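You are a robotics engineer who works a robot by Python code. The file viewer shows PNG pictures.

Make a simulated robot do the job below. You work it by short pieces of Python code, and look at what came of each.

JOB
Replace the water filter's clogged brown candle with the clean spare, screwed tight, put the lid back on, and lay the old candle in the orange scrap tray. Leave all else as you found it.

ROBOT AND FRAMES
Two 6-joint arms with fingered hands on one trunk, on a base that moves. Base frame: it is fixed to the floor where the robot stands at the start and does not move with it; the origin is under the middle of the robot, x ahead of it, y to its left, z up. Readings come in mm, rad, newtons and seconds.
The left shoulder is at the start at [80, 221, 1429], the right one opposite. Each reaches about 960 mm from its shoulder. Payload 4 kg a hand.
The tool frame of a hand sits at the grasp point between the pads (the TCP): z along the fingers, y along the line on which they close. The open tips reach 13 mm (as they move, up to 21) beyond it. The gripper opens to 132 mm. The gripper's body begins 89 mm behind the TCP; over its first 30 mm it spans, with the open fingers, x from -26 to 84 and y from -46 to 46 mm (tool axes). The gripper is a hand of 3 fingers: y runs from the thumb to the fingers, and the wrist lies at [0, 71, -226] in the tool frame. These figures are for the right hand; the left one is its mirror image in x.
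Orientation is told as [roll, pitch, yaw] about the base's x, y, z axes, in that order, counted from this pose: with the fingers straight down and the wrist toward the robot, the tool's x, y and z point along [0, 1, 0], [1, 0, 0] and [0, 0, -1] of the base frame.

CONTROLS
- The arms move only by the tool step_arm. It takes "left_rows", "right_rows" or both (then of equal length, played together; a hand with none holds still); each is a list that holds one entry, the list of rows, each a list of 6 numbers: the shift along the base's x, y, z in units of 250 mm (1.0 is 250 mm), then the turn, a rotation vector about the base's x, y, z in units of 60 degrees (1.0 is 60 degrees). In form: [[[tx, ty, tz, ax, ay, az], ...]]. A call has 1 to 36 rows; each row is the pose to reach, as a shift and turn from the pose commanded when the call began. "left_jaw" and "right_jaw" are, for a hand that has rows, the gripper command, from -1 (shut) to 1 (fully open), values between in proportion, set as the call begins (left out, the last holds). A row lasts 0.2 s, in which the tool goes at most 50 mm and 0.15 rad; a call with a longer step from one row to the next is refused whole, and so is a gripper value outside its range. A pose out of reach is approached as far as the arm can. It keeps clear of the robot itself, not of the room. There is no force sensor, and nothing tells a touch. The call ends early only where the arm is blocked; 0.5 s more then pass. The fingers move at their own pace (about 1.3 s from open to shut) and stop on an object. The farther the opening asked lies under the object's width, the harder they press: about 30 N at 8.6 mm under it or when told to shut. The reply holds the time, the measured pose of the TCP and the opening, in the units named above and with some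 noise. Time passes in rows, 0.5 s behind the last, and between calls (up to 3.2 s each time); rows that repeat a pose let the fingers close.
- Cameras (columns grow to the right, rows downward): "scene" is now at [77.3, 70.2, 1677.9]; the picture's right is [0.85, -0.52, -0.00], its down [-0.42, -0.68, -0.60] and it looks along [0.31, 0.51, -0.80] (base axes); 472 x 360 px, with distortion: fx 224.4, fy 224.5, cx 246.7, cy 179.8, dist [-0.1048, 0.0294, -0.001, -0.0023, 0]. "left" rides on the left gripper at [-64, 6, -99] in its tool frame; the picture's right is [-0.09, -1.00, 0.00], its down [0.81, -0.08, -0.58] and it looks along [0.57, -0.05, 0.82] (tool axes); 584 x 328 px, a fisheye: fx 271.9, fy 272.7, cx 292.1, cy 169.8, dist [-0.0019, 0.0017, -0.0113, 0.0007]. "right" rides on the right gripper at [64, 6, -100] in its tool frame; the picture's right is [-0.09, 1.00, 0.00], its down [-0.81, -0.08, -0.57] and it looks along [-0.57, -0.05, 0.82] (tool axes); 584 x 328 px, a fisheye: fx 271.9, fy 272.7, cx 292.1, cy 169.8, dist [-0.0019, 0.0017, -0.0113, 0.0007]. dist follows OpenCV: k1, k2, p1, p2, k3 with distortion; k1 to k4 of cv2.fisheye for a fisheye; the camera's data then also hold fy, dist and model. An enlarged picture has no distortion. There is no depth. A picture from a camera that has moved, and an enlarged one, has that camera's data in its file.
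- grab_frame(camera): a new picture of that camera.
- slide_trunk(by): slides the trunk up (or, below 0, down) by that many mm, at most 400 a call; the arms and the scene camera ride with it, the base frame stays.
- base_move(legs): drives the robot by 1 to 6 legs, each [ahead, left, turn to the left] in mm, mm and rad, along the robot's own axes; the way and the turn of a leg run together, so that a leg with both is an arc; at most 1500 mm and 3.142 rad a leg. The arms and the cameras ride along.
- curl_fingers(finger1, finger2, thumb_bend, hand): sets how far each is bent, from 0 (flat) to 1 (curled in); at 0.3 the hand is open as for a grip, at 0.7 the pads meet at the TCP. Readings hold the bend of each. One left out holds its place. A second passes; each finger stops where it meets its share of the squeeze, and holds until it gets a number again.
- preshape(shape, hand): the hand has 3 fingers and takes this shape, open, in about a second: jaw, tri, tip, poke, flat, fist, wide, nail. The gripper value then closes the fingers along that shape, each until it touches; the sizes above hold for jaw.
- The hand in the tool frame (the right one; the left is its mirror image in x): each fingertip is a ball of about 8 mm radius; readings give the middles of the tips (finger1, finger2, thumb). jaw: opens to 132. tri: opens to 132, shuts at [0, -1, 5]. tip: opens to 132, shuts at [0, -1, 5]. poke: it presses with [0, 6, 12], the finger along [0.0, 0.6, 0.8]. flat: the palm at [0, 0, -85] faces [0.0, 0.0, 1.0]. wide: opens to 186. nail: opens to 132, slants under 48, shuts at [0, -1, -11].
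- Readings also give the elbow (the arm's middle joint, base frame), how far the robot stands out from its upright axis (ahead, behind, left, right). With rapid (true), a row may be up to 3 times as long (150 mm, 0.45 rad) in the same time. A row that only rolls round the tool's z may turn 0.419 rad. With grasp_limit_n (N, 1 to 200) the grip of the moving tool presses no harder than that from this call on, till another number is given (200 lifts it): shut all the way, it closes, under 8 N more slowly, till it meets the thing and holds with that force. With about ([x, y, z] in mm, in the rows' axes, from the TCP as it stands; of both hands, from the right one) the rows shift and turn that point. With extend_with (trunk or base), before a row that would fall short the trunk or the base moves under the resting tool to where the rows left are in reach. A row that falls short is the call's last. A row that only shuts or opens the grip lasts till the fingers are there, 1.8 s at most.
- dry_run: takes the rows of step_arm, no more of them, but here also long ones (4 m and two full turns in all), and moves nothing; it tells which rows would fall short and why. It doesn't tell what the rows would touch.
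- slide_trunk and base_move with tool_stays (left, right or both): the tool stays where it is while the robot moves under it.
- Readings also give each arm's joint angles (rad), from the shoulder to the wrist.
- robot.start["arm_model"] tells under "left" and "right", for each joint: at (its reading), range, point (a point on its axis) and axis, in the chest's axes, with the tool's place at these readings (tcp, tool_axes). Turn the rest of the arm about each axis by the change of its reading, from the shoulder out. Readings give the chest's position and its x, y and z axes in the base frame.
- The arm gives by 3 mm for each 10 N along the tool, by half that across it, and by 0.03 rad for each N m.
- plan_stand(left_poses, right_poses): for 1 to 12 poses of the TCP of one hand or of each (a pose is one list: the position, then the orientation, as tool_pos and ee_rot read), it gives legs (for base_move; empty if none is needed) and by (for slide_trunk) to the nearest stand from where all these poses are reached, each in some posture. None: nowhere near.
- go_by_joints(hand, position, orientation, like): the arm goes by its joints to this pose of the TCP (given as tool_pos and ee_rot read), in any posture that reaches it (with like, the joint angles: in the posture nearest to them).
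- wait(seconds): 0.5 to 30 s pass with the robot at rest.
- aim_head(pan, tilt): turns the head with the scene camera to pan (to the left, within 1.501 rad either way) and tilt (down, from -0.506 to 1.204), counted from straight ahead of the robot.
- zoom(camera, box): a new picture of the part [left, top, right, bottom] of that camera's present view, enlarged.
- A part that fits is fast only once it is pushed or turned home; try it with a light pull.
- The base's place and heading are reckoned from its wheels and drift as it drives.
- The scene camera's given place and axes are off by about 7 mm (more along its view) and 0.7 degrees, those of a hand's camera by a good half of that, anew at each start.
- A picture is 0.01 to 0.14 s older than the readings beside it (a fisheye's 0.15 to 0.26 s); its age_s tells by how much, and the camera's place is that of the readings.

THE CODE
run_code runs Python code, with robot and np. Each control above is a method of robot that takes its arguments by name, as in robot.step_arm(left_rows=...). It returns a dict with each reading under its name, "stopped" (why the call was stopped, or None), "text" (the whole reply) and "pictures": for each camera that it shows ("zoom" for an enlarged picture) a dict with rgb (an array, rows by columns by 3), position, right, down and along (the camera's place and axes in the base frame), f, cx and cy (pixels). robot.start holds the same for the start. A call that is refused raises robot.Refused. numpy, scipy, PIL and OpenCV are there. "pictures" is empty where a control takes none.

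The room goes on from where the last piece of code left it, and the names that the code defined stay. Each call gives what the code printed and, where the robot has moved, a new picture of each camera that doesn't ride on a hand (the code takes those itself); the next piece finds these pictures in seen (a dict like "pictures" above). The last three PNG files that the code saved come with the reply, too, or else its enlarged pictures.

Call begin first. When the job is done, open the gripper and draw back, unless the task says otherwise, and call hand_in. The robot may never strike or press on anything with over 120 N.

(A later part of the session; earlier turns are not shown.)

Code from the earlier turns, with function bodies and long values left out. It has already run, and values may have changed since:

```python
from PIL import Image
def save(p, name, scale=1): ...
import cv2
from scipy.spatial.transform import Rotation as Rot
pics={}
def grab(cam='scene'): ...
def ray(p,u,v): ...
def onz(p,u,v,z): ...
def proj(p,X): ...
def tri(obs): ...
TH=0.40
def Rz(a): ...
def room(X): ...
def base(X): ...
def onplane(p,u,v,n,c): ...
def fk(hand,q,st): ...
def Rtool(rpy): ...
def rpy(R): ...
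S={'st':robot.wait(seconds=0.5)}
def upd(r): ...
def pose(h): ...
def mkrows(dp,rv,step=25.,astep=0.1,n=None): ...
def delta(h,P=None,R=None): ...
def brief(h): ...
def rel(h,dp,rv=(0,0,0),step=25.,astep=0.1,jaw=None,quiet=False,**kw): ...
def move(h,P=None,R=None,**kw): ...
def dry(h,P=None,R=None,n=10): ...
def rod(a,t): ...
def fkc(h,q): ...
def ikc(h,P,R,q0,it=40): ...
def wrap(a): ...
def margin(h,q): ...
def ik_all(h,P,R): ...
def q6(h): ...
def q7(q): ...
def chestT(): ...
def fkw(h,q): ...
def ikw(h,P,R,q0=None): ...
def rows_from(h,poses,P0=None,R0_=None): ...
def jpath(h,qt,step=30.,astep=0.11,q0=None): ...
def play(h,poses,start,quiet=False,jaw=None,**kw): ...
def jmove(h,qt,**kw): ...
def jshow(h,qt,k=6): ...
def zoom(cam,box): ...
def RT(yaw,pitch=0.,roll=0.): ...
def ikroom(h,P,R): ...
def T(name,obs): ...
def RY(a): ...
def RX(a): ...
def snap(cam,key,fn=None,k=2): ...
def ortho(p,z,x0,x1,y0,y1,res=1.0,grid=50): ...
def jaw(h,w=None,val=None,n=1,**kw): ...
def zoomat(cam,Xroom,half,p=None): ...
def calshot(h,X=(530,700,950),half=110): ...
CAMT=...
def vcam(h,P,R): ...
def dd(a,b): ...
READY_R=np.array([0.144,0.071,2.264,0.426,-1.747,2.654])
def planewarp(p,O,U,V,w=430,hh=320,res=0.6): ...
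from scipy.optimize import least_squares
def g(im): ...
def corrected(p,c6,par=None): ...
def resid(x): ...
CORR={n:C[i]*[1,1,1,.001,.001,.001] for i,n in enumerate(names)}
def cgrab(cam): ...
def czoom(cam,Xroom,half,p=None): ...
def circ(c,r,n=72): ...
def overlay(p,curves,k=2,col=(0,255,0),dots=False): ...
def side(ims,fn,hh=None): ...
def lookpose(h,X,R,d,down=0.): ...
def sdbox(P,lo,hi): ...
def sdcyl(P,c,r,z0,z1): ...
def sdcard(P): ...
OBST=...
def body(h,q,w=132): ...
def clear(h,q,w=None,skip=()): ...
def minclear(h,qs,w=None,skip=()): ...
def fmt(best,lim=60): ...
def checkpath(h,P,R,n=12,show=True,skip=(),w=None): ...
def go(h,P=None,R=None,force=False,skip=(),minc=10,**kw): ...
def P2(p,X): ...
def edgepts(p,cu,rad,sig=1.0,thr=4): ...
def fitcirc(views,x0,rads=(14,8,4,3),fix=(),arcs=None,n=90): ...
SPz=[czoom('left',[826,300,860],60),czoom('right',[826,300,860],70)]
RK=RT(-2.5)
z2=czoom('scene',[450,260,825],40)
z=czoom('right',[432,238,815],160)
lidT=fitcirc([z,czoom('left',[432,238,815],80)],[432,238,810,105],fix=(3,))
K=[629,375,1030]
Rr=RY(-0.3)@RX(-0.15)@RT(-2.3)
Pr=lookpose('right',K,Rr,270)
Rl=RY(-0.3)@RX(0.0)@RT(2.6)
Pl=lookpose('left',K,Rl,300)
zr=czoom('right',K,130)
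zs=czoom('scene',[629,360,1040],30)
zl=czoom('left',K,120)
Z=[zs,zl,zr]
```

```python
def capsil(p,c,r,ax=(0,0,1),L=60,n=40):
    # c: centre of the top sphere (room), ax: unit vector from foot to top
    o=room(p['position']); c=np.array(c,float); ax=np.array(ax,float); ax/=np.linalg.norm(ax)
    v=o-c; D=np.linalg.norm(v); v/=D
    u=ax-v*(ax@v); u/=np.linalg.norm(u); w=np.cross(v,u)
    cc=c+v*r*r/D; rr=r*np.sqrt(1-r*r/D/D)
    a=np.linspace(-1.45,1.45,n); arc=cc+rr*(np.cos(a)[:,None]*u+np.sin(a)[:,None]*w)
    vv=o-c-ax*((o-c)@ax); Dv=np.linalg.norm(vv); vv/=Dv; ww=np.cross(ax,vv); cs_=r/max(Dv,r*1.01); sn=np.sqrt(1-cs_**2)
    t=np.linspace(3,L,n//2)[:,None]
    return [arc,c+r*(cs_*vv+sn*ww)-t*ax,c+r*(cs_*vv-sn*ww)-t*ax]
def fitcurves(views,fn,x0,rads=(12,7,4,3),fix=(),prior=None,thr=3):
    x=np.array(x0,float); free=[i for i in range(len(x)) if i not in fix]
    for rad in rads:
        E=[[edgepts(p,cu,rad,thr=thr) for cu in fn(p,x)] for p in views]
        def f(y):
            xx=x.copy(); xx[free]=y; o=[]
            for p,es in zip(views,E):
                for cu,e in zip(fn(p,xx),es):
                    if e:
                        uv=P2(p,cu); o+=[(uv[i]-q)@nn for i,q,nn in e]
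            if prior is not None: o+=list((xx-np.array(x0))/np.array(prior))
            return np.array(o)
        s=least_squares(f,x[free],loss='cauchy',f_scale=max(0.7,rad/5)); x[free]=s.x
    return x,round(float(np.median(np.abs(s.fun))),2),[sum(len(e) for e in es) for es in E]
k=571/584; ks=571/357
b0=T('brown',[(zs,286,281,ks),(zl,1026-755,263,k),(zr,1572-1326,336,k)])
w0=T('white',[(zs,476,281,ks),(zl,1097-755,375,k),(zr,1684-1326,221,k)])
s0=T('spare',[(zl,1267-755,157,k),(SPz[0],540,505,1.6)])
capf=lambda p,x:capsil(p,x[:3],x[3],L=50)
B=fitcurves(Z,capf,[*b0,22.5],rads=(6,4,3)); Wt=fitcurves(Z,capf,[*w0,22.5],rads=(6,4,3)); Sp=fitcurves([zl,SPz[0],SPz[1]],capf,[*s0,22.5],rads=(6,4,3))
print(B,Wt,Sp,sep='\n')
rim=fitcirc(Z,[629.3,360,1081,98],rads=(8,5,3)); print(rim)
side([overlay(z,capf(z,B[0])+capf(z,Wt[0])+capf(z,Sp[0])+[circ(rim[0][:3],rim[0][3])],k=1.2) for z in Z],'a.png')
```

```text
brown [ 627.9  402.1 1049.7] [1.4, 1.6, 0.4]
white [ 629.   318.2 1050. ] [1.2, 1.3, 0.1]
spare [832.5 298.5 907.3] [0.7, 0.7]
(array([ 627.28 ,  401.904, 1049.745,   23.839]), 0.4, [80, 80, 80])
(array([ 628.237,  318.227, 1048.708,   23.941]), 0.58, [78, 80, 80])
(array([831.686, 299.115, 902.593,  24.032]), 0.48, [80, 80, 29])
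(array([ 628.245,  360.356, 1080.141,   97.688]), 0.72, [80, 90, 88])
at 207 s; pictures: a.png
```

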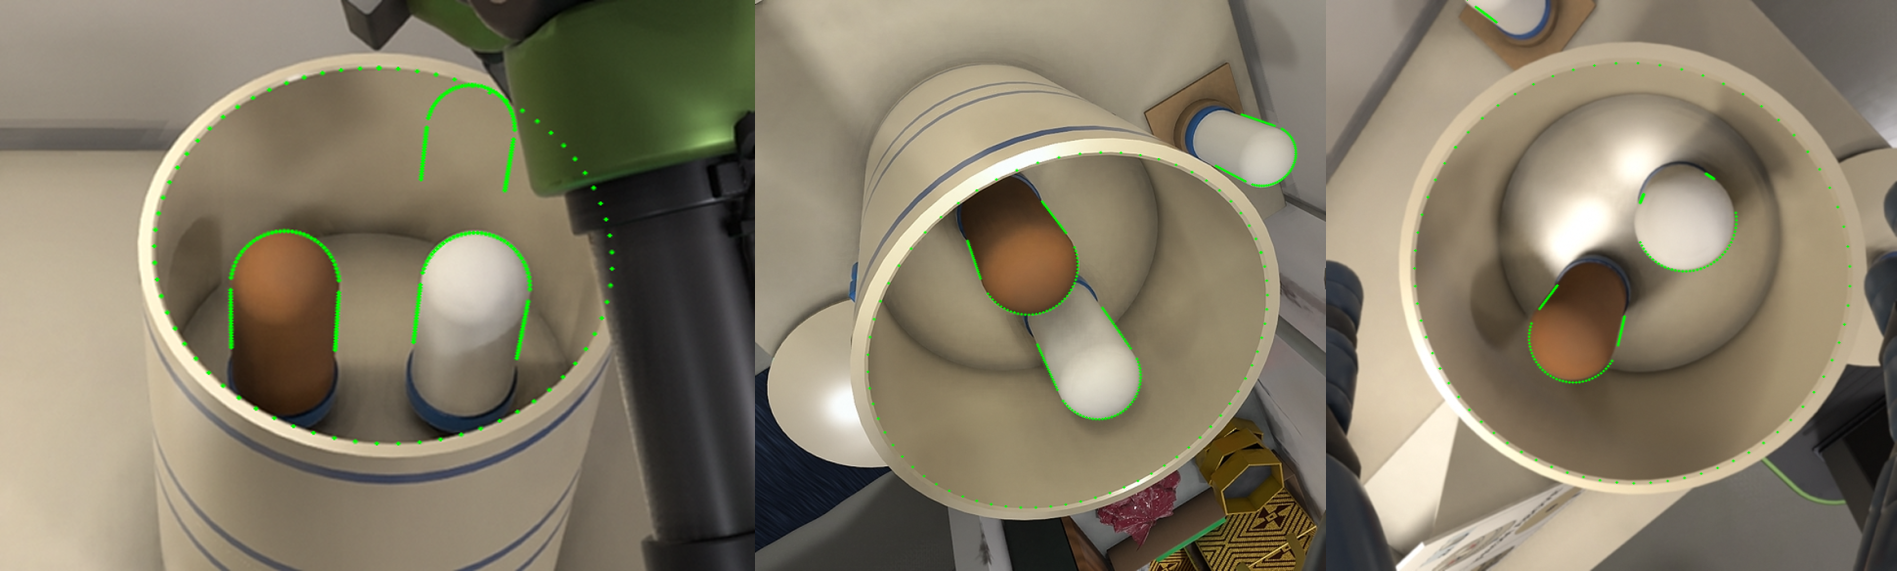

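```python
go('left',[450,700,1200],RX(-0.5)@RT(2.8))
go('right',[430,270,1180],RT(-2.6))
Rl=RX(-0.96)@RT(2.55); 
Rl=Rot.from_rotvec([0,0,-2.6+np.pi]).as_matrix()@RX(-0.96)@RT(np.pi)
Pl=lookpose('left',[430,270,1215],Rl,330); print(Pl); checkpath('left',base(Pl),Rl)
print(ikroom('left',Pl,Rl))
```

```text
path margin 0.17 q [ 0.58  0.09  2.13  0.94 -1.75  2.83] clear {}
left room [ 446.7  698.6 1202.1] rpy(room) [0.47  0.164 2.838] w 131.8 q [0.578, 0.079, 0.0, 2.164, 0.942, -1.759, 2.834] elb [ 135.  670. 1210.] stop None
  path margin 0.15 q [-0.16 -0.04  2.35  0.25 -1.65  2.86] clear {}
right room [ 431.8  268.3 1179.2] rpy(room) [ 0.001  0.005 -2.599] w 131.7 q [-0.143, -0.051, 0.0, 2.363, 0.257, -1.644, 2.845] elb [  91.  190. 1203.] stop None
[ 311.847  446.031 1211.754]
  path margin -1.85 q [-0.65 -0.78  2.62 -0.52 -0.84  4.85] clear {}
[(array([-0.649, -0.78 ,  2.624, -0.518, -0.837, -1.432]), -0.06), (array([-0.648, -0.78 ,  2.624,  2.624,  0.837,  1.709]), -0.06)]
at 212 s; pictures: scene
```

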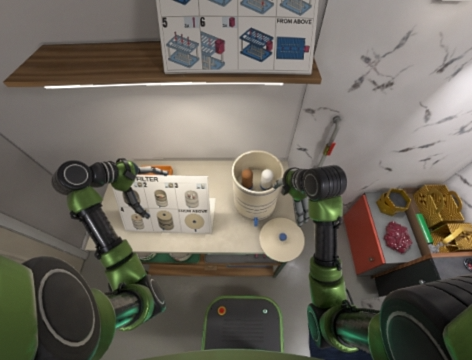

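```python
go('right',[480,270,1180],RT(-2.65))
Rl=RX(-0.9)@RT(2.75); Pl=np.array([330,570,1190])-room(Rl@CAMT['left'][0]); print(Pl)
go('left',Pl,Rl); upd(robot.wait(seconds=0.5))
def toolortho(p,h,x=0,res=0.4,yr=100,z0=-110,z1=25):
    P,A=pose(h); ys=np.arange(-yr,yr,res); zs=np.arange(z0,z1,res); Zz,Y=np.meshgrid(zs,ys,indexing='ij')
    X=P+np.stack([np.full(Y.size,x),Y.ravel(),Zz.ravel()],1)@A.T
    uv=proj(p,X).reshape(Y.shape+(2,)).astype(np.float32)
    im=np.ascontiguousarray(cv2.remap(np.asarray(p['rgb']).astype(np.uint8),uv[...,0],uv[...,1],cv2.INTER_CUBIC)); ov=im.copy()
    for y in range(-80,81,20):
        c=int((y+yr)/res); cv2.line(ov,(c,0),(c,im.shape[0]),(255,0,0),1); cv2.putText(im,str(y),(c+2,12),0,0.4,(255,0,0),1);cv2.putText(ov,str(y),(c+2,12),0,0.4,(255,0,0),1)
    for z in range(-100,21,20):
        r=int((z-z0)/res); cv2.line(ov,(0,r),(im.shape[1],r),(255,0,0),1); cv2.putText(im,str(z),(2,r-2),0,0.4,(255,0,0),1);cv2.putText(ov,str(z),(2,r-2),0,0.4,(255,0,0),1)
    return cv2.addWeighted(ov,0.5,im,0.5,0)
ims=[]
for sh in ('jaw','tri','tip'):
    upd(robot.preshape(shape=sh,hand='right')); row=[]
    for w in (64,48):
        jaw('right',w,n=3); P,A=pose('right'); z=czoom('left',room(P-A[:,2]*40),95); im=toolortho(z,'right',x=-6,res=0.35); cv2.putText(im,'%s %.0f'%(sh,S['st']['right_width']),(230,380),0,0.7,(0,160,0),2); row.append(im)
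    ims.append(np.vstack(row))
Image.fromarray(np.hstack(ims)).save('a.png')
```

```text
path margin 0.12 q [-0.14  0.08  2.21  0.22 -1.63  2.88] clear {}
right room [ 481.6  272.7 1178.4] rpy(room) [-0.003 -0.003 -2.649] w 131.7 q [-0.147, 0.079, 0.0, 2.217, 0.225, -1.628, 2.883] elb [ 138.  201. 1208.] stop None
[ 311.12   454.256 1176.592]
  path margin 0.1 q [ 0.11 -0.56  2.4   1.1  -1.14  2.89] clear {}
left room [ 314.8  453.8 1175.6] rpy(room) [0.863 0.303 2.891] w 131.8 q [0.093, -0.562, 0.0, 2.405, 1.093, -1.124, 2.896] elb [ -92.  618. 1239.] stop None
right w 63.4 bend [0.51, 0.51, 0.51] tips [[11.6, 39.0, 5.4], [-12.0, 39.1, 4.6], [-0.3, -41.5, 4.0]] None
right w 47.8 bend [0.55, 0.55, 0.56] tips [[12.0, 31.3, 4.9], [-12.3, 31.0, 4.6], [0.2, -33.6, 4.1]] None
right w 63.4 bend [0.51, 0.51, 0.51] tips [[12.1, 38.6, 4.4], [-11.7, 38.9, 5.4], [-0.4, -41.4, 3.6]] None
right w 47.0 bend [0.56, 0.56, 0.56] tips [[11.3, 31.9, 4.4], [-12.4, 30.6, 4.6], [-0.2, -32.6, 4.6]] None
right w 64.7 bend [0.5, 0.5, 0.51] tips [[11.7, 41.0, 6.6], [-12.1, 40.5, 4.4], [-0.3, -40.9, 3.7]] None
right w 47.2 bend [0.56, 0.56, 0.55] tips [[12.8, 31.4, 4.7], [-12.0, 31.8, 5.0], [0.1, -33.4, 4.2]] None
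at 231 s; pictures: scene, a.png
```

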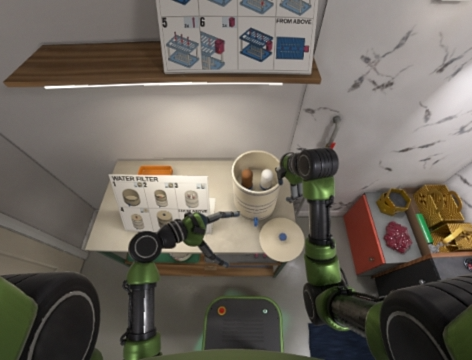

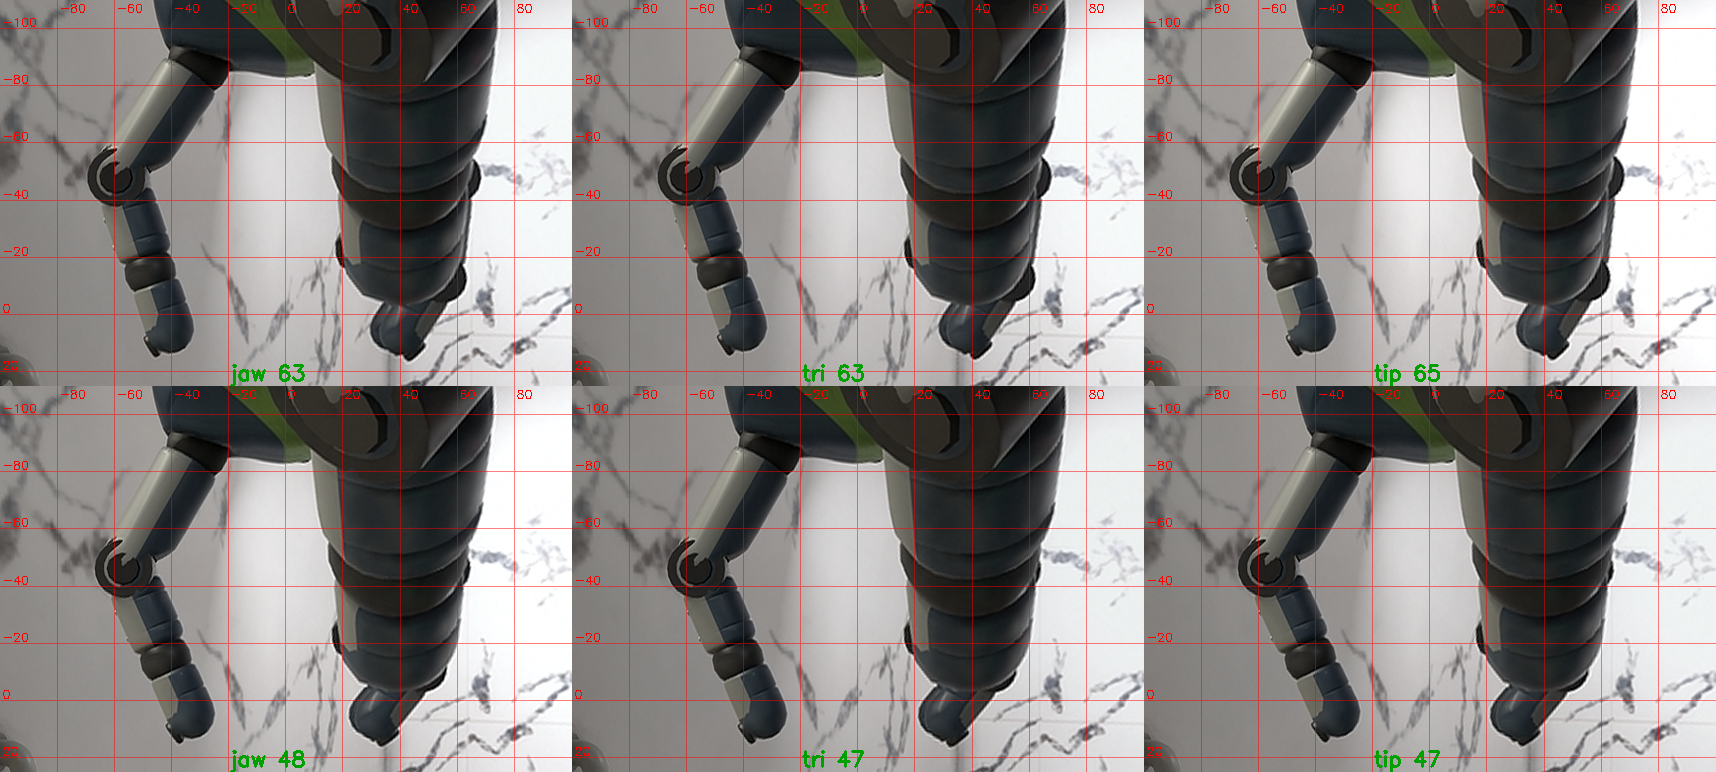

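```python
upd(robot.preshape(shape='jaw',hand='right'))
P,A=pose('left'); go('left',room(P)+[-10,0,0],Rot.from_rotvec([0,0,-0.3]).as_matrix()@A); upd(robot.wait(seconds=0.5))
row=[]
for w in (62,46):
    jaw('right',w,n=3); P,A=pose('right'); z=czoom('left',room(P-A[:,2]*40),95); im=toolortho(z,'right',x=-12,res=0.22); cv2.putText(im,'%.0f'%(S['st']['right_width']),(400,600),0,0.7,(0,160,0),2); row.append(im)
print(A.T@(z['position']-P))
Image.fromarray(np.hstack(row)).save('a.png')
```

```text
path margin 0.12 q [ 0.13 -0.39  2.3   1.22 -1.45  2.82] clear {}
left room [ 305.6  452.6 1177.2] rpy(room) [0.864 0.304 2.59 ] w 131.8 q [0.122, -0.403, 0.0, 2.311, 1.216, -1.442, 2.824] elb [ -33.  617. 1217.] stop None
right w 60.8 bend [0.51, 0.51, 0.52] tips [[12.3, 39.7, 5.2], [-13.0, 38.3, 4.5], [0.3, -40.8, 3.9]] None
right w 46.1 bend [0.56, 0.57, 0.56] tips [[11.8, 30.5, 5.2], [-11.5, 29.9, 4.8], [0.0, -32.0, 3.4]] None
[-307.514  -27.534  -10.32 ]
at 237 s; pictures: scene, a.png
```

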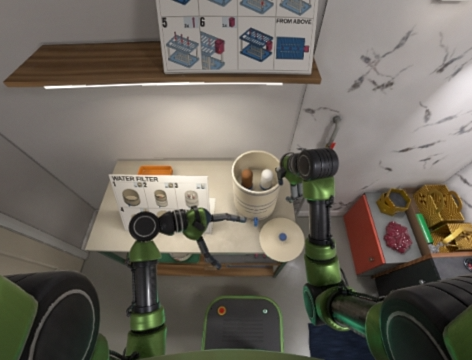

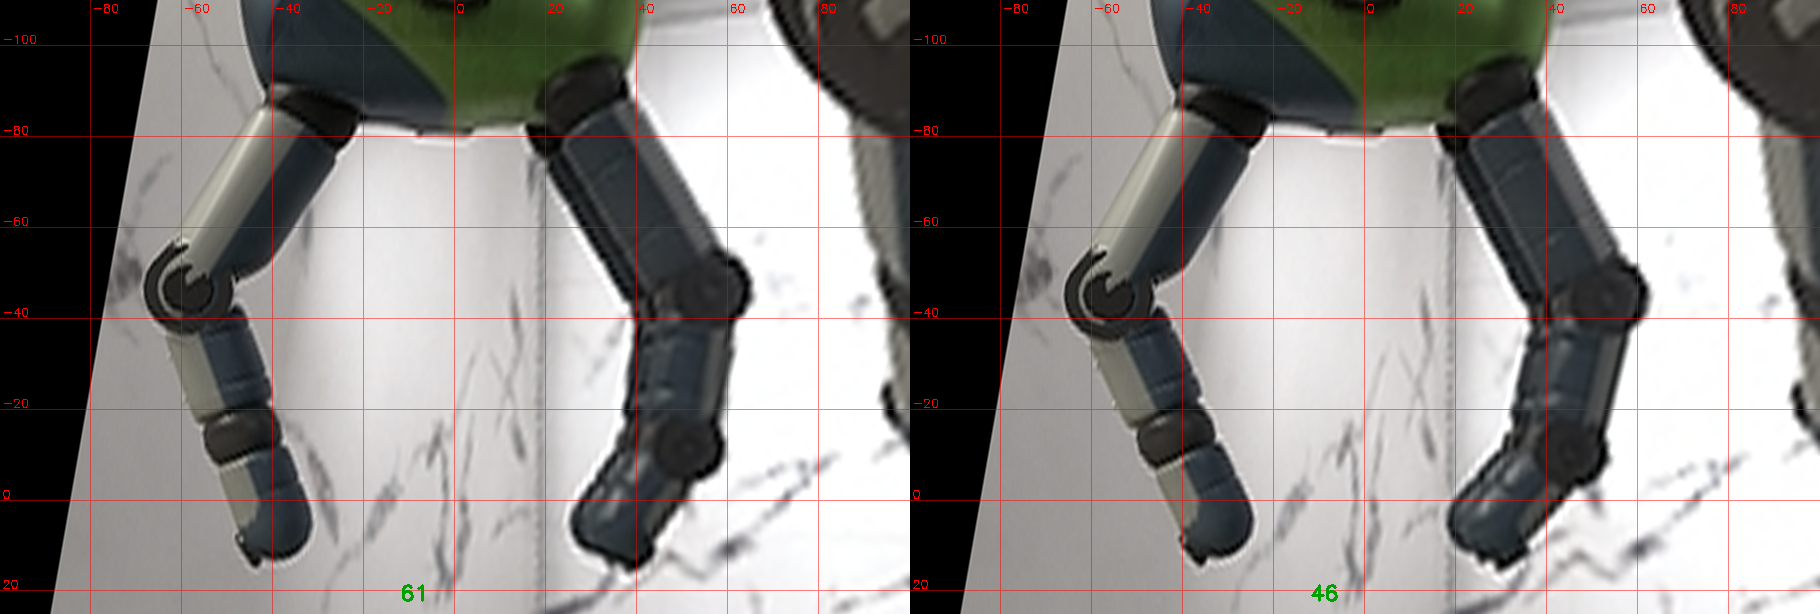

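```python
VCH=[None]
def chestT():
    if VCH[0] is not None: return VCH[0]
    st=S['st']; return np.array(st['chest axes']).T, np.array(st['chest position'])
def vchest(x,y,z,hd=0.): VCH[0]=(Rz(TH+hd),base([x,y,z]))
BR=np.array([627.5,402.0]); FC=np.array([628.5,360.2])
OBST['filt']=lambda P:sdcyl(P,FC,106,797,1083); OBST['spare']=lambda P:sdcyl(P,[831.7,299.1],28,797,928)
for (x,y,z) in [(0,560,1580),(30,600,1580),(30,650,1580),(30,650,1500)]:
    vchest(x,y,z); print((x,y,z))
    for yaw in (2.65,2.8,3.2,3.85):
        s=ikroom('left',[*BR,1050],RT(yaw)); print('  L',yaw,s[0] if s else None, fmt(clear('left',s[0][0],50,('filt',))) if s else '')
    s=ikroom('left',[*BR,1190],RT(3.2)); print('  L up',s[0],fmt(clear('left',s[0][0],50,('filt',))))
    for ang,tilt in ((-1.57,0.0),(-1.57,-0.4),(-1.9,0),(-1.9,-0.3)):
        P=[*(FC+101*np.array([np.cos(ang),np.sin(ang)])),1075]; R=Rot.from_rotvec(base([np.cos(ang),np.sin(ang),0])*-tilt).as_matrix()@RT(ang)
        s=ikroom('right',P,R); print('  R',ang,tilt,s[0] if s else None,fmt(clear('right',s[0][0],10,('filt',))) if s else '')
VCH[0]=None
```

```text
(0, 560, 1580)
  L 2.65 (array([-0.612,  0.643,  0.954, -0.095, -0.907, -2.988]), 0.01) {}
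  L 2.8 (array([-0.63 ,  0.651,  0.94 , -0.227, -0.928, -2.779]), 0.22) {}
  L 3.2 (array([-0.67 ,  0.709,  0.838, -0.512, -1.051, -2.268]), 0.73) {}
  L 3.85 None 
  L up (array([-0.669,  0.739,  1.192, -0.446, -1.393, -2.456]), 0.55) {'shelf': (38, 'wrist')}
  R -1.57 0.0 (array([ 0.263,  0.552,  1.182,  0.704, -1.868,  1.476]), 0.14) {}
  R -1.57 -0.4 (array([ 0.31 ,  0.301,  1.52 ,  0.782, -1.664,  1.255]), 0.34) {}
  R -1.9 0 (array([ 0.274,  0.386,  1.447,  0.706, -1.739,  1.785]), 0.27) {}
  R -1.9 -0.3 (array([ 0.266,  0.203,  1.679,  0.676, -1.544,  1.626]), 0.46) {}
(30, 600, 1580)
  L 2.65 (array([-0.696,  0.645,  0.951, -0.162, -0.917, -2.883]), 0.12) {}
  L 2.8 (array([-0.713,  0.657,  0.931, -0.288, -0.946, -2.678]), 0.32) {}
  L 3.2 (array([-0.751,  0.724,  0.811, -0.552, -1.082, -2.181]), 0.78) {}
  L 3.85 None 
  L up (array([-0.75 ,  0.75 ,  1.173, -0.487, -1.42 , -2.384]), 0.59) {'shelf': (38, 'wrist')}
  R -1.57 0.0 (array([ 0.347,  0.5  ,  1.268,  0.704, -1.947,  1.433]), 0.06) {}
  R -1.57 -0.4 (array([ 0.41 ,  0.263,  1.574,  0.8  , -1.744,  1.198]), 0.26) {}
  R -1.9 0 (array([ 0.367,  0.342,  1.513,  0.72 , -1.814,  1.73 ]), 0.19) {}
  R -1.9 -0.3 (array([ 0.373,  0.161,  1.734,  0.709, -1.62 ,  1.557]), 0.39) {}
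(30, 650, 1580)
  L 2.65 (array([-0.757,  0.799,  0.672, -0.232, -0.806, -2.772]), 0.23) {}
  L 2.8 (array([-0.773,  0.821,  0.631, -0.366, -0.837, -2.549]), 0.45) {}
  L 3.2 (array([-0.807,  0.996,  0.286, -0.667, -0.905, -1.954]), 0.25) {}
  L 3.85 None 
  L up (array([-0.806,  0.872,  0.944, -0.522, -1.352, -2.283]), 0.66) {'shelf': (38, 'wrist')}
  R -1.57 0.0 (array([ 0.429,  0.559,  1.17 ,  0.684, -1.969,  1.339]), 0.04) {}
  R -1.57 -0.4 (array([ 0.502,  0.323,  1.489,  0.807, -1.791,  1.116]), 0.22) {}
  R -1.9 0 (array([ 0.457,  0.398,  1.43 ,  0.722, -1.851,  1.644]), 0.16) {}
  R -1.9 -0.3 (array([ 0.476,  0.215,  1.664,  0.734, -1.671,  1.472]), 0.34) {}
(30, 650, 1500)
  L 2.65 (array([-0.756,  0.77 ,  0.96 , -0.191, -1.059, -2.84 ]), 0.16) {}
  L 2.8 (array([-0.772,  0.784,  0.934, -0.304, -1.088, -2.656]), 0.35) {}
  L 3.2 (array([-0.807,  0.858,  0.796, -0.546, -1.212, -2.197]), 0.76) {}
  L 3.85 None 
  L up (array([-0.806,  0.939,  1.052, -0.509, -1.504, -2.371]), 0.5) {'shelf': (38, 'wrist')}
  R -1.57 0.0 (array([ 0.428,  0.597,  1.342,  0.755, -2.126,  1.495]), -0.12) {}
  R -1.57 -0.4 (array([ 0.502,  0.375,  1.652,  0.855, -1.935,  1.282]), 0.07) {}
  R -1.9 0 (array([ 0.456,  0.453,  1.584,  0.775, -2.004,  1.796]), 0.0) {}
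  R -1.9 -0.3 (array([ 0.475,  0.28 ,  1.818,  0.761, -1.832,  1.623]), 0.18) {}
at 237 s; pictures: none, as the robot has not moved
```

```python
a=corrected(pics['c1r'],CORR['right']); b=corrected(pics['c1l'],CORR['left']); s=corrected(pics['c1'],CORR['scene'])
E=T('estop',[(a,647,264,2),(b,455,164,2),(s,550,853,2.5)])
print('base front',room(onz(s,607/2.5,812/2.5,E[2]-10)),'left',room(onz(s,503/2.5,890/2.5,E[2]-10)),'right',room(onz(s,711/2.5,890/2.5,E[2]-10)))
T('leg foot',[(s,686,762,2.5),(corrected(pics['c1r'],CORR['right']),612,43,2)])
print('lower shelf front', room(onz(s,540/2.5,756/2.5,150)),room(onz(s,686/2.5,762/2.5,0)))
def yawrange(h,P,y0,q0,lim=0.08):
    q,ok=ikw(h,base(P),RT(y0),q0)
    if not ok or margin(h,q).min()<lim: return None
    out=[]
    for sg in(-1,1):
        y=y0; qq=q
        while abs(y-y0)<1.2:
            qq,ok=ikw(h,base(P),RT(y+sg*0.05),qq)
            if not ok or margin(h,qq).min()<lim or qq[2]<0.45: break
            y+=sg*0.05
        out.append(round(y,2))
    return out
for x in (30,70):
  for y in (540,580,620):
    for z in (1500,1540,1580):
        vchest(x,y,z); ang=-1.7;tilt=-0.4
        P=[*(FC+101*np.array([np.cos(ang),np.sin(ang)])),1075]; R=Rot.from_rotvec(base([np.cos(ang),np.sin(ang),0])*-tilt).as_matrix()@RT(ang)
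        print(x,y,z,yawrange('left',[*BR,1050],3.1,[-0.7,0.6,1,-0.4,-1,-2.4]),ikroom('right',P,R)[0][1])
VCH[0]=None
```

```text
estop [147.5 544.7 254.7] [1.3, 1.0, 0.4]
base front [236.591 411.747 244.688] left [ 70.818 648.891 244.688] right [ 72.217 167.521 244.688]
leg foot [400.3 175.8 -61.9] [4.3, 4.3]
lower shelf front [378.951 597.032 150.   ] [388.363 180.119   0.   ]
30 540 1500 [2.75, 4.35] 0.25
30 540 1540 [2.75, 4.35] 0.33
30 540 1580 [2.75, 4.25] 0.41
30 580 1500 [2.7, 4.35] 0.21
30 580 1540 [2.7, 4.1] 0.28
30 580 1580 [2.65, 3.85] 0.36
30 620 1500 [2.65, 3.9] 0.17
30 620 1540 [2.65, 3.7] 0.24
30 620 1580 [2.6, 3.45] 0.32
70 540 1500 [2.75, 4.25] 0.21
70 540 1540 [2.7, 4.35] 0.3
70 540 1580 [2.7, 4.35] 0.38
70 580 1500 [2.65, 4.35] 0.16
70 580 1540 [2.65, 4.35] 0.24
70 580 1580 [2.65, 4.3] 0.32
70 620 1500 [2.6, 4.3] 0.12
70 620 1540 [2.6, 4.1] 0.19
70 620 1580 [2.6, 3.85] 0.27
at 237 s; pictures: none, as the robot has not moved
```

```python
def jgo(h,qt,minc=15,skip=(),dryrun=False,**kw):
    q0=q6(h); qt=np.array(qt,float); b=minclear(h,[q0+(qt-q0)*t for t in np.linspace(0,1,30)[1:]],skip=skip)
    print('  jgo clear',fmt(b,80),'margin',margin(h,qt).min().round(2))
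    if min(v[0] for v in b.values())<minc: raise Exception('too close')
    if not dryrun: return jmove(h,qt,**kw)
jaw('right',60); jaw('left',62)
jgo('right',READY_R)
jgo('left',[0.2,0.0,2.25,0.3,-1.8,2.6])
jgo('left',[0.1,0.0,2.25,-0.3,-1.7,-2.5])
```

```text
right w 59.9 bend [0.52, 0.52, 0.52] tips [[11.7, 38.3, 4.4], [-12.1, 37.9, 6.0], [0.4, -39.0, 4.2]] None
left w 61.8 bend [0.51, 0.51, 0.51] tips [[-12.1, 38.7, 5.7], [11.9, 39.3, 4.9], [0.1, -39.3, 3.9]] None
  jgo clear {} margin 0.26
right room [ 467.7  173.8 1189.5] rpy(room) [ 0.     0.003 -2.602] w 59.9 q [0.15, 0.065, 0.0, 2.271, 0.433, -1.74, 2.653] elb [ 135.  183. 1206.] stop None
  jgo clear {} margin 0.21
left room [ 432.5  687.2 1153.6] rpy(room) [-0.031 -0.169  2.674] w 62.2 q [0.197, 0.0, 0.0, 2.25, 0.3, -1.791, 2.604] elb [ 116.  641. 1202.] stop None
  jgo clear {} margin 0.31
left room [ 456.3  679.6 1158.4] rpy(room) [ 0.136 -0.102 -2.333] w 62.2 q [0.112, -0.007, 0.0, 2.26, -0.291, -1.702, -2.505] elb [ 110.  636. 1203.] stop None
at 254 s; pictures: scene
```

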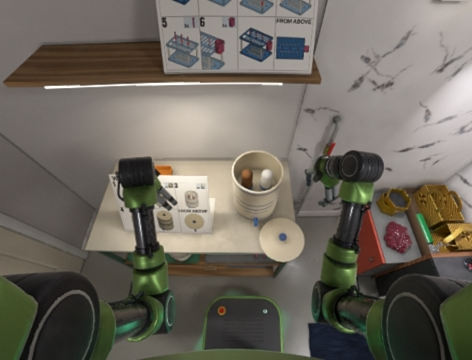

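```python
def drive_to(x,y,hd=0.):
    st=S['st']; X,Y,H=st['robot x, y, heading']; d=base([x,y,0])-np.array([X,Y,0]); d=Rz(-H)@d
    legs=[[float(d[0]),float(d[1]),0.]]
    if abs(TH+hd-H)>0.02: legs.append([0,0,float(TH+hd-H)])
    r=upd(robot.base_move(legs=legs)); X,Y,H=r['robot x, y, heading']
    print('stopped',r['stopped'],'base',room([X,Y,0]).round(0),round(H-TH,3),'chest',room(r['chest position']).round(0)); return r
drive_to(0,585); drive_to(58,585); upd(robot.slide_trunk(by=-15)); brief('left'); brief('right')
robot.aim_head(pan=-0.25,tilt=1.0)
K=[629,385,1030]
Rr=RY(-0.3)@RX(0.0)@RT(-2.0); Pr=lookpose('right',K,Rr,260); print(Pr)
go('right',Pr,Rr); upd(robot.wait(seconds=0.7)); zr=czoom('right',K,130); zs=czoom('scene',[629,360,1040],32)
side([overlay(z,capf(z,B[0])+capf(z,Wt[0])+[circ(rim[0][:3],rim[0][3])],k=1.2) for z in (zs,zr)],'a.png')
```

```text
stopped None base [  0. 586.   0.] -0.012 chest [   5.  585. 1578.]
stopped None base [ 62. 584.   0.] -0.015 chest [  60.  582. 1578.]
left room [ 521.2  848.3 1142.9] rpy(room) [ 0.135 -0.099 -2.337] w 62.2 q [0.112, -0.01, 0.0, 2.26, -0.291, -1.698, -2.503] elb [ 176.  808. 1190.] stop None
right room [ 530.5  344.9 1174.5] rpy(room) [ 0.001 -0.001 -2.608] w 59.9 q [0.147, 0.059, 0.0, 2.274, 0.428, -1.74, 2.653] elb [ 196.  353. 1193.] stop None
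[ 665.907  343.595 1159.909]
  path margin 0.29 q [ 0.17  0.27  1.88  0.72 -1.62  1.95] clear {'shelf': (43, 'wrist'), 'filt': (56, 'tip')}
right room [ 663.4  344.1 1160.1] rpy(room) [ 0.278  0.126 -1.981] w 59.9 q [0.178, 0.255, 0.0, 1.901, 0.731, -1.623, 1.953] elb [ 266.  335. 1210.] stop None
at 263 s; pictures: scene, a.png
```

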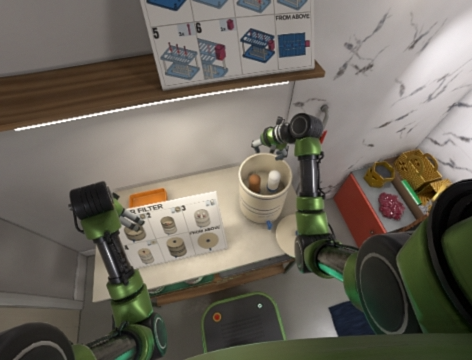

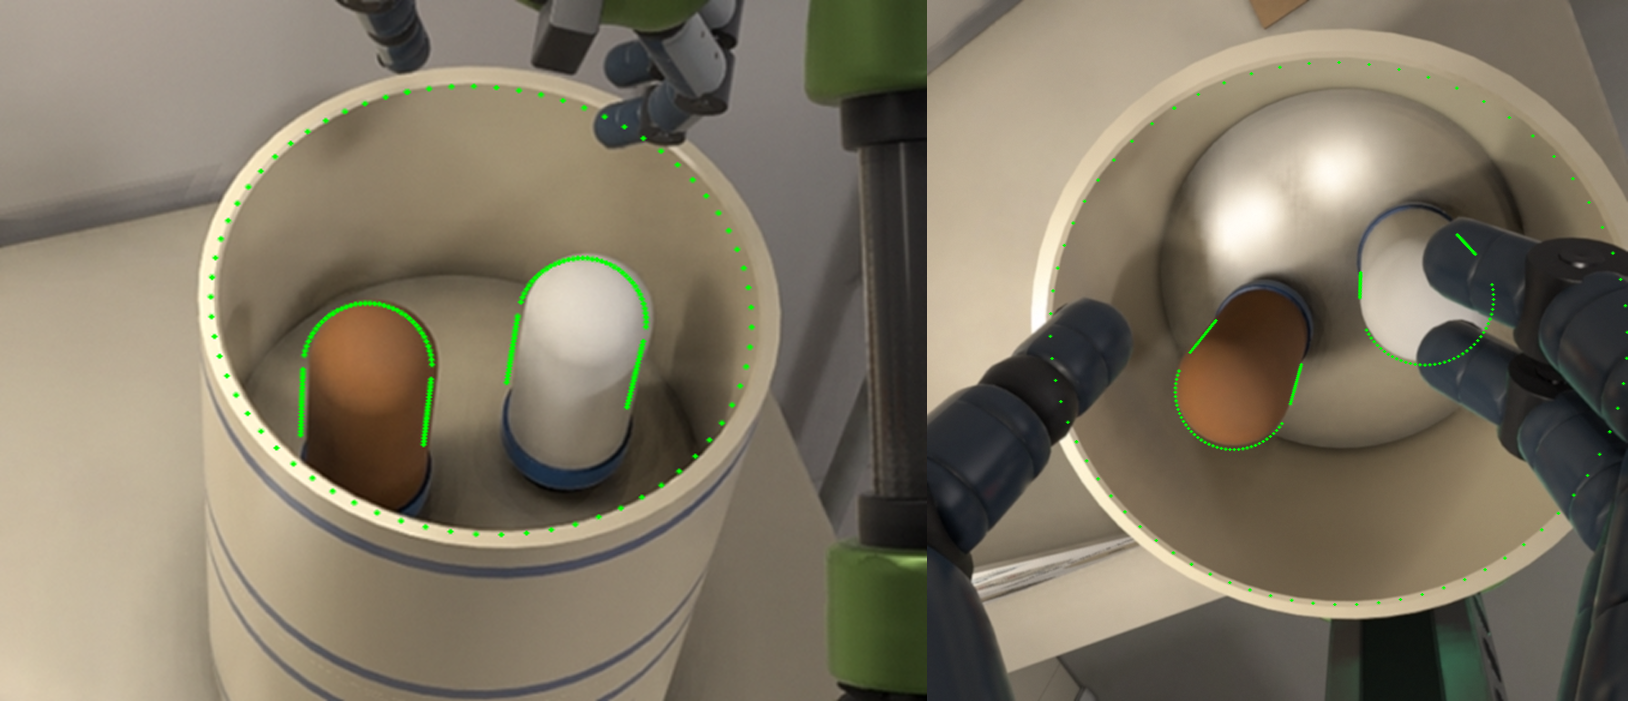

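```python
ang=-1.75
def rimpose(ang,tilt,z,fc=None,r=101.3):
    fc=FC if fc is None else fc
    return np.array([*(fc+r*np.array([np.cos(ang),np.sin(ang)])),z]), Rot.from_rotvec(base([np.cos(ang),np.sin(ang),0])*-tilt).as_matrix()@RT(ang)
Pp,Rp=rimpose(ang,-0.4,1073)
go('right',Pp+[-10,-30,70],Rp); jaw('right',32)
go('left',[560,600,1170],RT(3.5))
jaw('left',66)
V=[]
for yaw in (3.6,2.8):
    go('left',[*BR,1125],RT(yaw)); upd(robot.wait(seconds=0.7)); V.append(czoom('left',[*BR,1040],150))
B2=fitcurves(V+[zr],capf,B[0],rads=(10,6,4,3),fix=(3,)); print(B2)
print(fitcurves(V,capf,B[0],rads=(10,6,4,3),fix=(2,3)))
rim2=fitcirc(V+[zr,zs],rim[0],rads=(8,5,3)); print(rim2)
side([overlay(z,capf(z,B2[0])+[circ(rim2[0][:3],rim2[0][3])],k=1.5) for z in V],'a.png')
```

```text
path margin 0.14 q [ 0.45  0.17  1.97  0.82 -1.86  1.5 ] clear {'shelf': (52, 'wrist'), 'filt': (48, 'tip')}
right room [ 602.2  228.4 1144. ] rpy(room) [ 0.4  -0.   -1.75] w 59.9 q [0.461, 0.169, 0.0, 1.965, 0.824, -1.864, 1.496] elb [ 226.  316. 1202.] stop None
right w 32.0 bend [0.61, 0.61, 0.6] tips [[12.1, 23.3, 5.3], [-12.0, 23.0, 4.5], [0.8, -23.5, 4.2]] None
  path margin 0.25 q [-0.56  0.25  2.   -0.55 -1.75 -2.46] clear {}
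left room [ 563.6  598.9 1168.8] rpy(room) [-0.001 -0.007 -2.784] w 62.2 q [-0.56, 0.255, 0.0, 1.997, -0.548, -1.761, -2.454] elb [ 251.  728. 1208.] stop None
left w 65.1 bend [0.5, 0.5, 0.5] tips [[-11.4, 40.4, 4.7], [11.4, 41.3, 5.8], [0.1, -41.7, 3.8]] None
  path margin 0.27 q [-0.78  0.67  1.17 -0.65 -1.58 -1.99] clear {'shelf': (59, 'wrist'), 'filt': (28, 'tip')}
left room [ 626.   403.9 1125.6] rpy(room) [-0.003  0.005 -2.683] w 65.2 q [-0.789, 0.66, 0.0, 1.203, -0.665, -1.597, -1.995] elb [ 322.  615. 1292.] stop None
  path margin 0.24 q [-0.72  0.55  1.38 -0.25 -1.28 -2.77] clear {'filt': (28, 'tip')}
left room [ 626.8  401.2 1124.8] rpy(room) [-0.002 -0.002  2.799] w 65.2 q [-0.726, 0.55, 0.0, 1.389, -0.262, -1.292, -2.758] elb [ 311.  649. 1266.] stop None
(array([ 627.777,  399.849, 1049.933,   23.839]), 0.92, [80, 80, 80])
(array([ 627.575,  399.35 , 1049.745,   23.839]), 0.44, [80, 80])
(array([ 628.616,  358.117, 1080.318,   97.516]), 0.74, [76, 77, 72, 87])
at 276 s; pictures: scene, a.png
```

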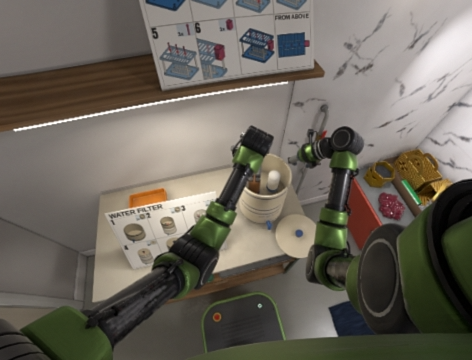

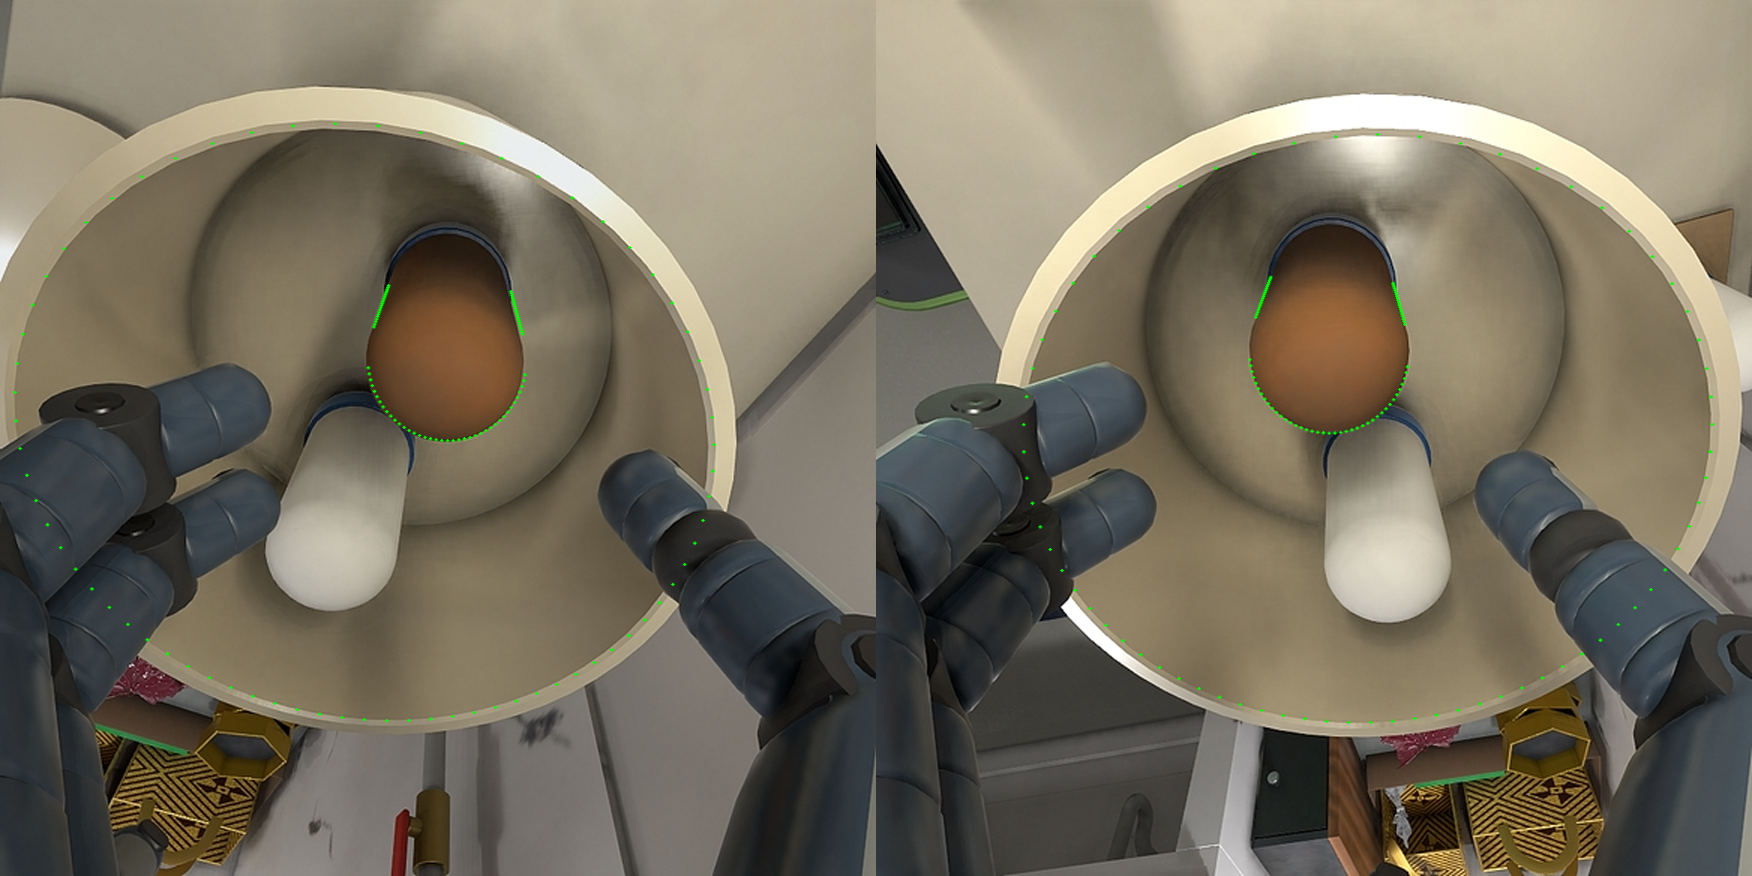

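```python
BR=np.array([627.6,399.5]); FC=np.array([628.6,358.2])
def fine(h,P,R=None,tol=0.8,**kw):
    go(h,P,R,quiet=True,**kw)
    for i in range(2):
        upd(robot.wait(seconds=0.5))
        if np.linalg.norm(room(pose(h)[0])-P)<tol: break
        move(h,base(P),R,quiet=True)
    brief(h)
Pp,Rp=rimpose(-1.75,-0.4,1073)
fine('right',Pp+[0,0,35],Rp,skip=('filt',))
fine('right',Pp,Rp,skip=('filt',),step=6)
z=czoom('right',Pp,160); zs=czoom('scene',[615,290,1080],28)
side([overlay(z,[circ([*FC,1080.5],97.5)],k=1.5),overlay(zs,[],k=2)],'a.png',800)
```

```text
right room [ 610.1  258.9 1107.9] rpy(room) [ 0.405  0.001 -1.753] w 31.6 q [0.384, 0.11, 0.0, 1.936, 0.78, -1.751, 1.473] elb [ 210.  332. 1196.] stop None
right room [ 611.7  259.8 1072.9] rpy(room) [ 0.401  0.004 -1.752] w 31.6 q [0.384, 0.086, 0.0, 1.854, 0.771, -1.676, 1.401] elb [ 200.  333. 1195.] stop None
at 283 s; pictures: scene, a.png
```

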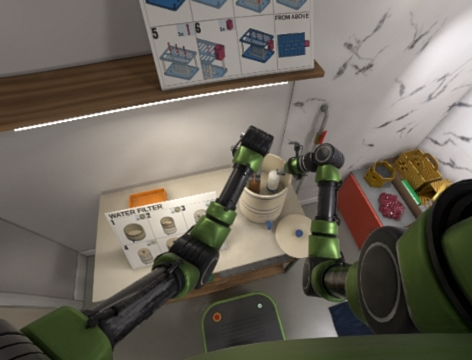

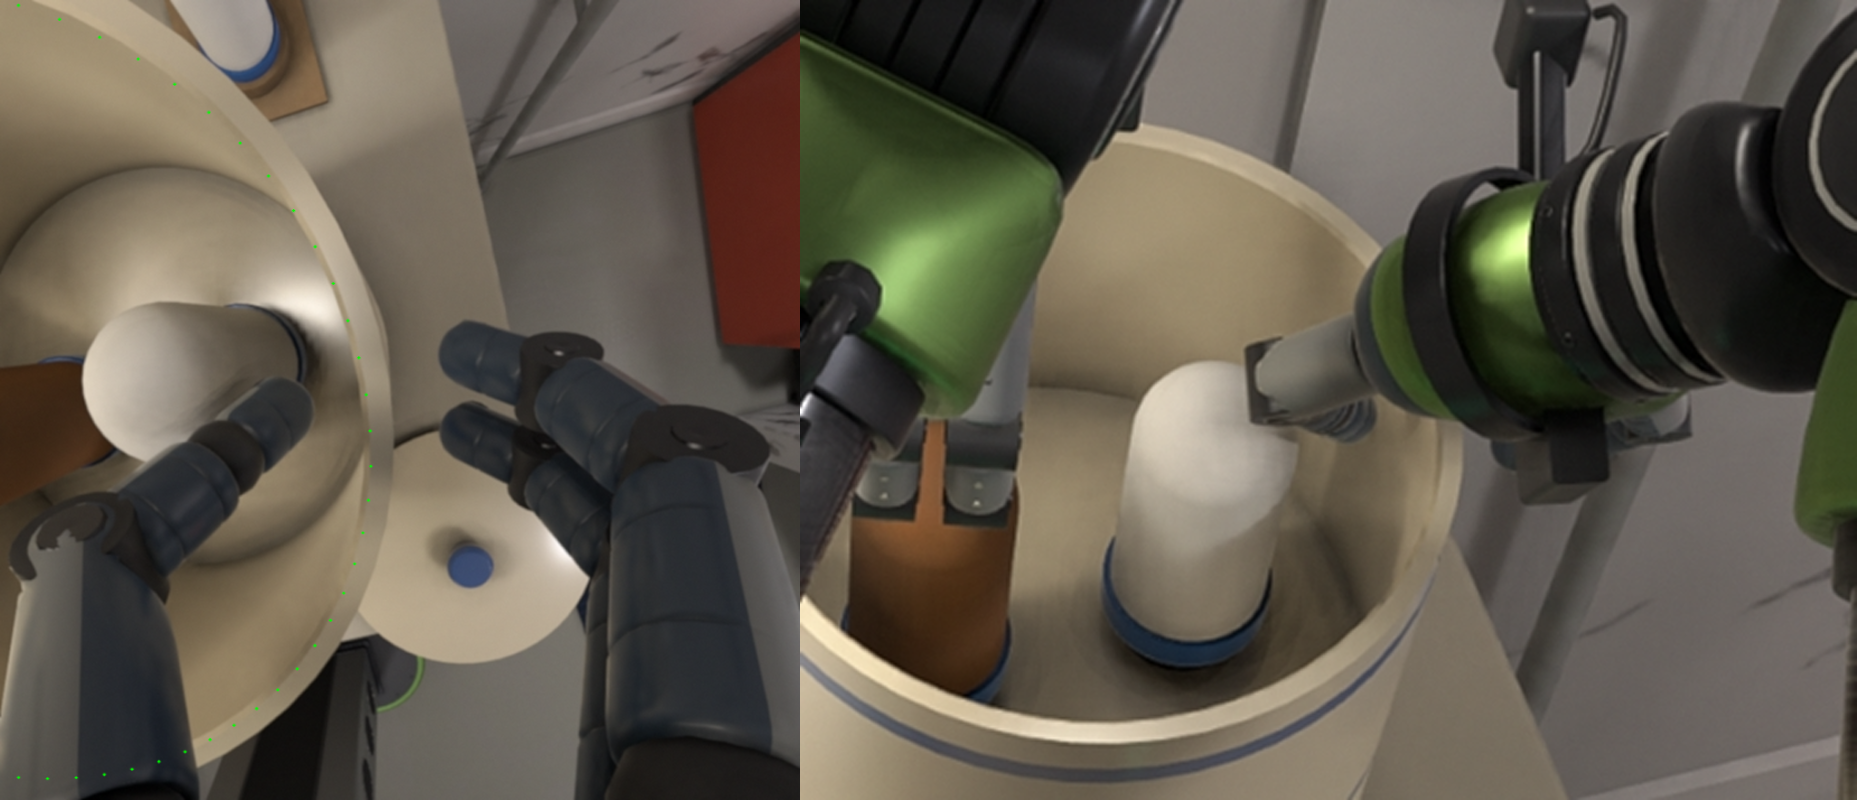

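```python
jaw('right',val=-1,n=3,grasp_limit_n=7); jaw('right',val=-1,n=3,grasp_limit_n=30); brief('right')
jaw('left',60)
Y0,Y1=2.87,3.70
fine('left',[*BR,1095],RT(Y0),skip=('filt',))
fine('left',[*BR,1049],RT(Y0),skip=('filt',),step=8)
z=czoom('left',[*BR,1045],160); zr=czoom('right',[*BR,1060],110)
side([overlay(z,[circ([*FC,1080.5],97.5)]+capf(z,[*BR,1049.7,24]),k=1.5),overlay(zr['full'],[],k=2)],'a.png',680)
```

```text
right w 3.2 bend [0.69, 0.69, 0.69] tips [[11.7, 9.7, 5.4], [-11.5, 10.6, 5.3], [-0.7, -9.4, 3.7]] None
right w 3.4 bend [0.7, 0.7, 0.69] tips [[12.4, 8.5, 5.0], [-12.2, 9.0, 4.4], [0.2, -8.2, 3.0]] None
right room [ 611.1  258.8 1071.5] rpy(room) [ 0.4    0.001 -1.755] w 3.4 q [0.382, 0.087, 0.0, 1.852, 0.768, -1.676, 1.403] elb [ 203.  334. 1193.] stop None
left w 59.3 bend [0.52, 0.52, 0.52] tips [[-11.9, 36.8, 4.3], [12.2, 37.4, 4.9], [0.5, -38.4, 3.8]] None
left room [ 628.   398.5 1094.5] rpy(room) [0.    0.005 2.868] w 59.5 q [-0.733, 0.538, 0.0, 1.319, -0.319, -1.223, -2.66] elb [ 309.  652. 1261.] stop None
left room [ 627.3  399.5 1049.1] rpy(room) [ 0.003 -0.005  2.877] w 59.5 q [-0.731, 0.525, 0.0, 1.208, -0.328, -1.117, -2.613] elb [ 307.  654. 1257.] stop None
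at 295 s; pictures: scene, a.png
```

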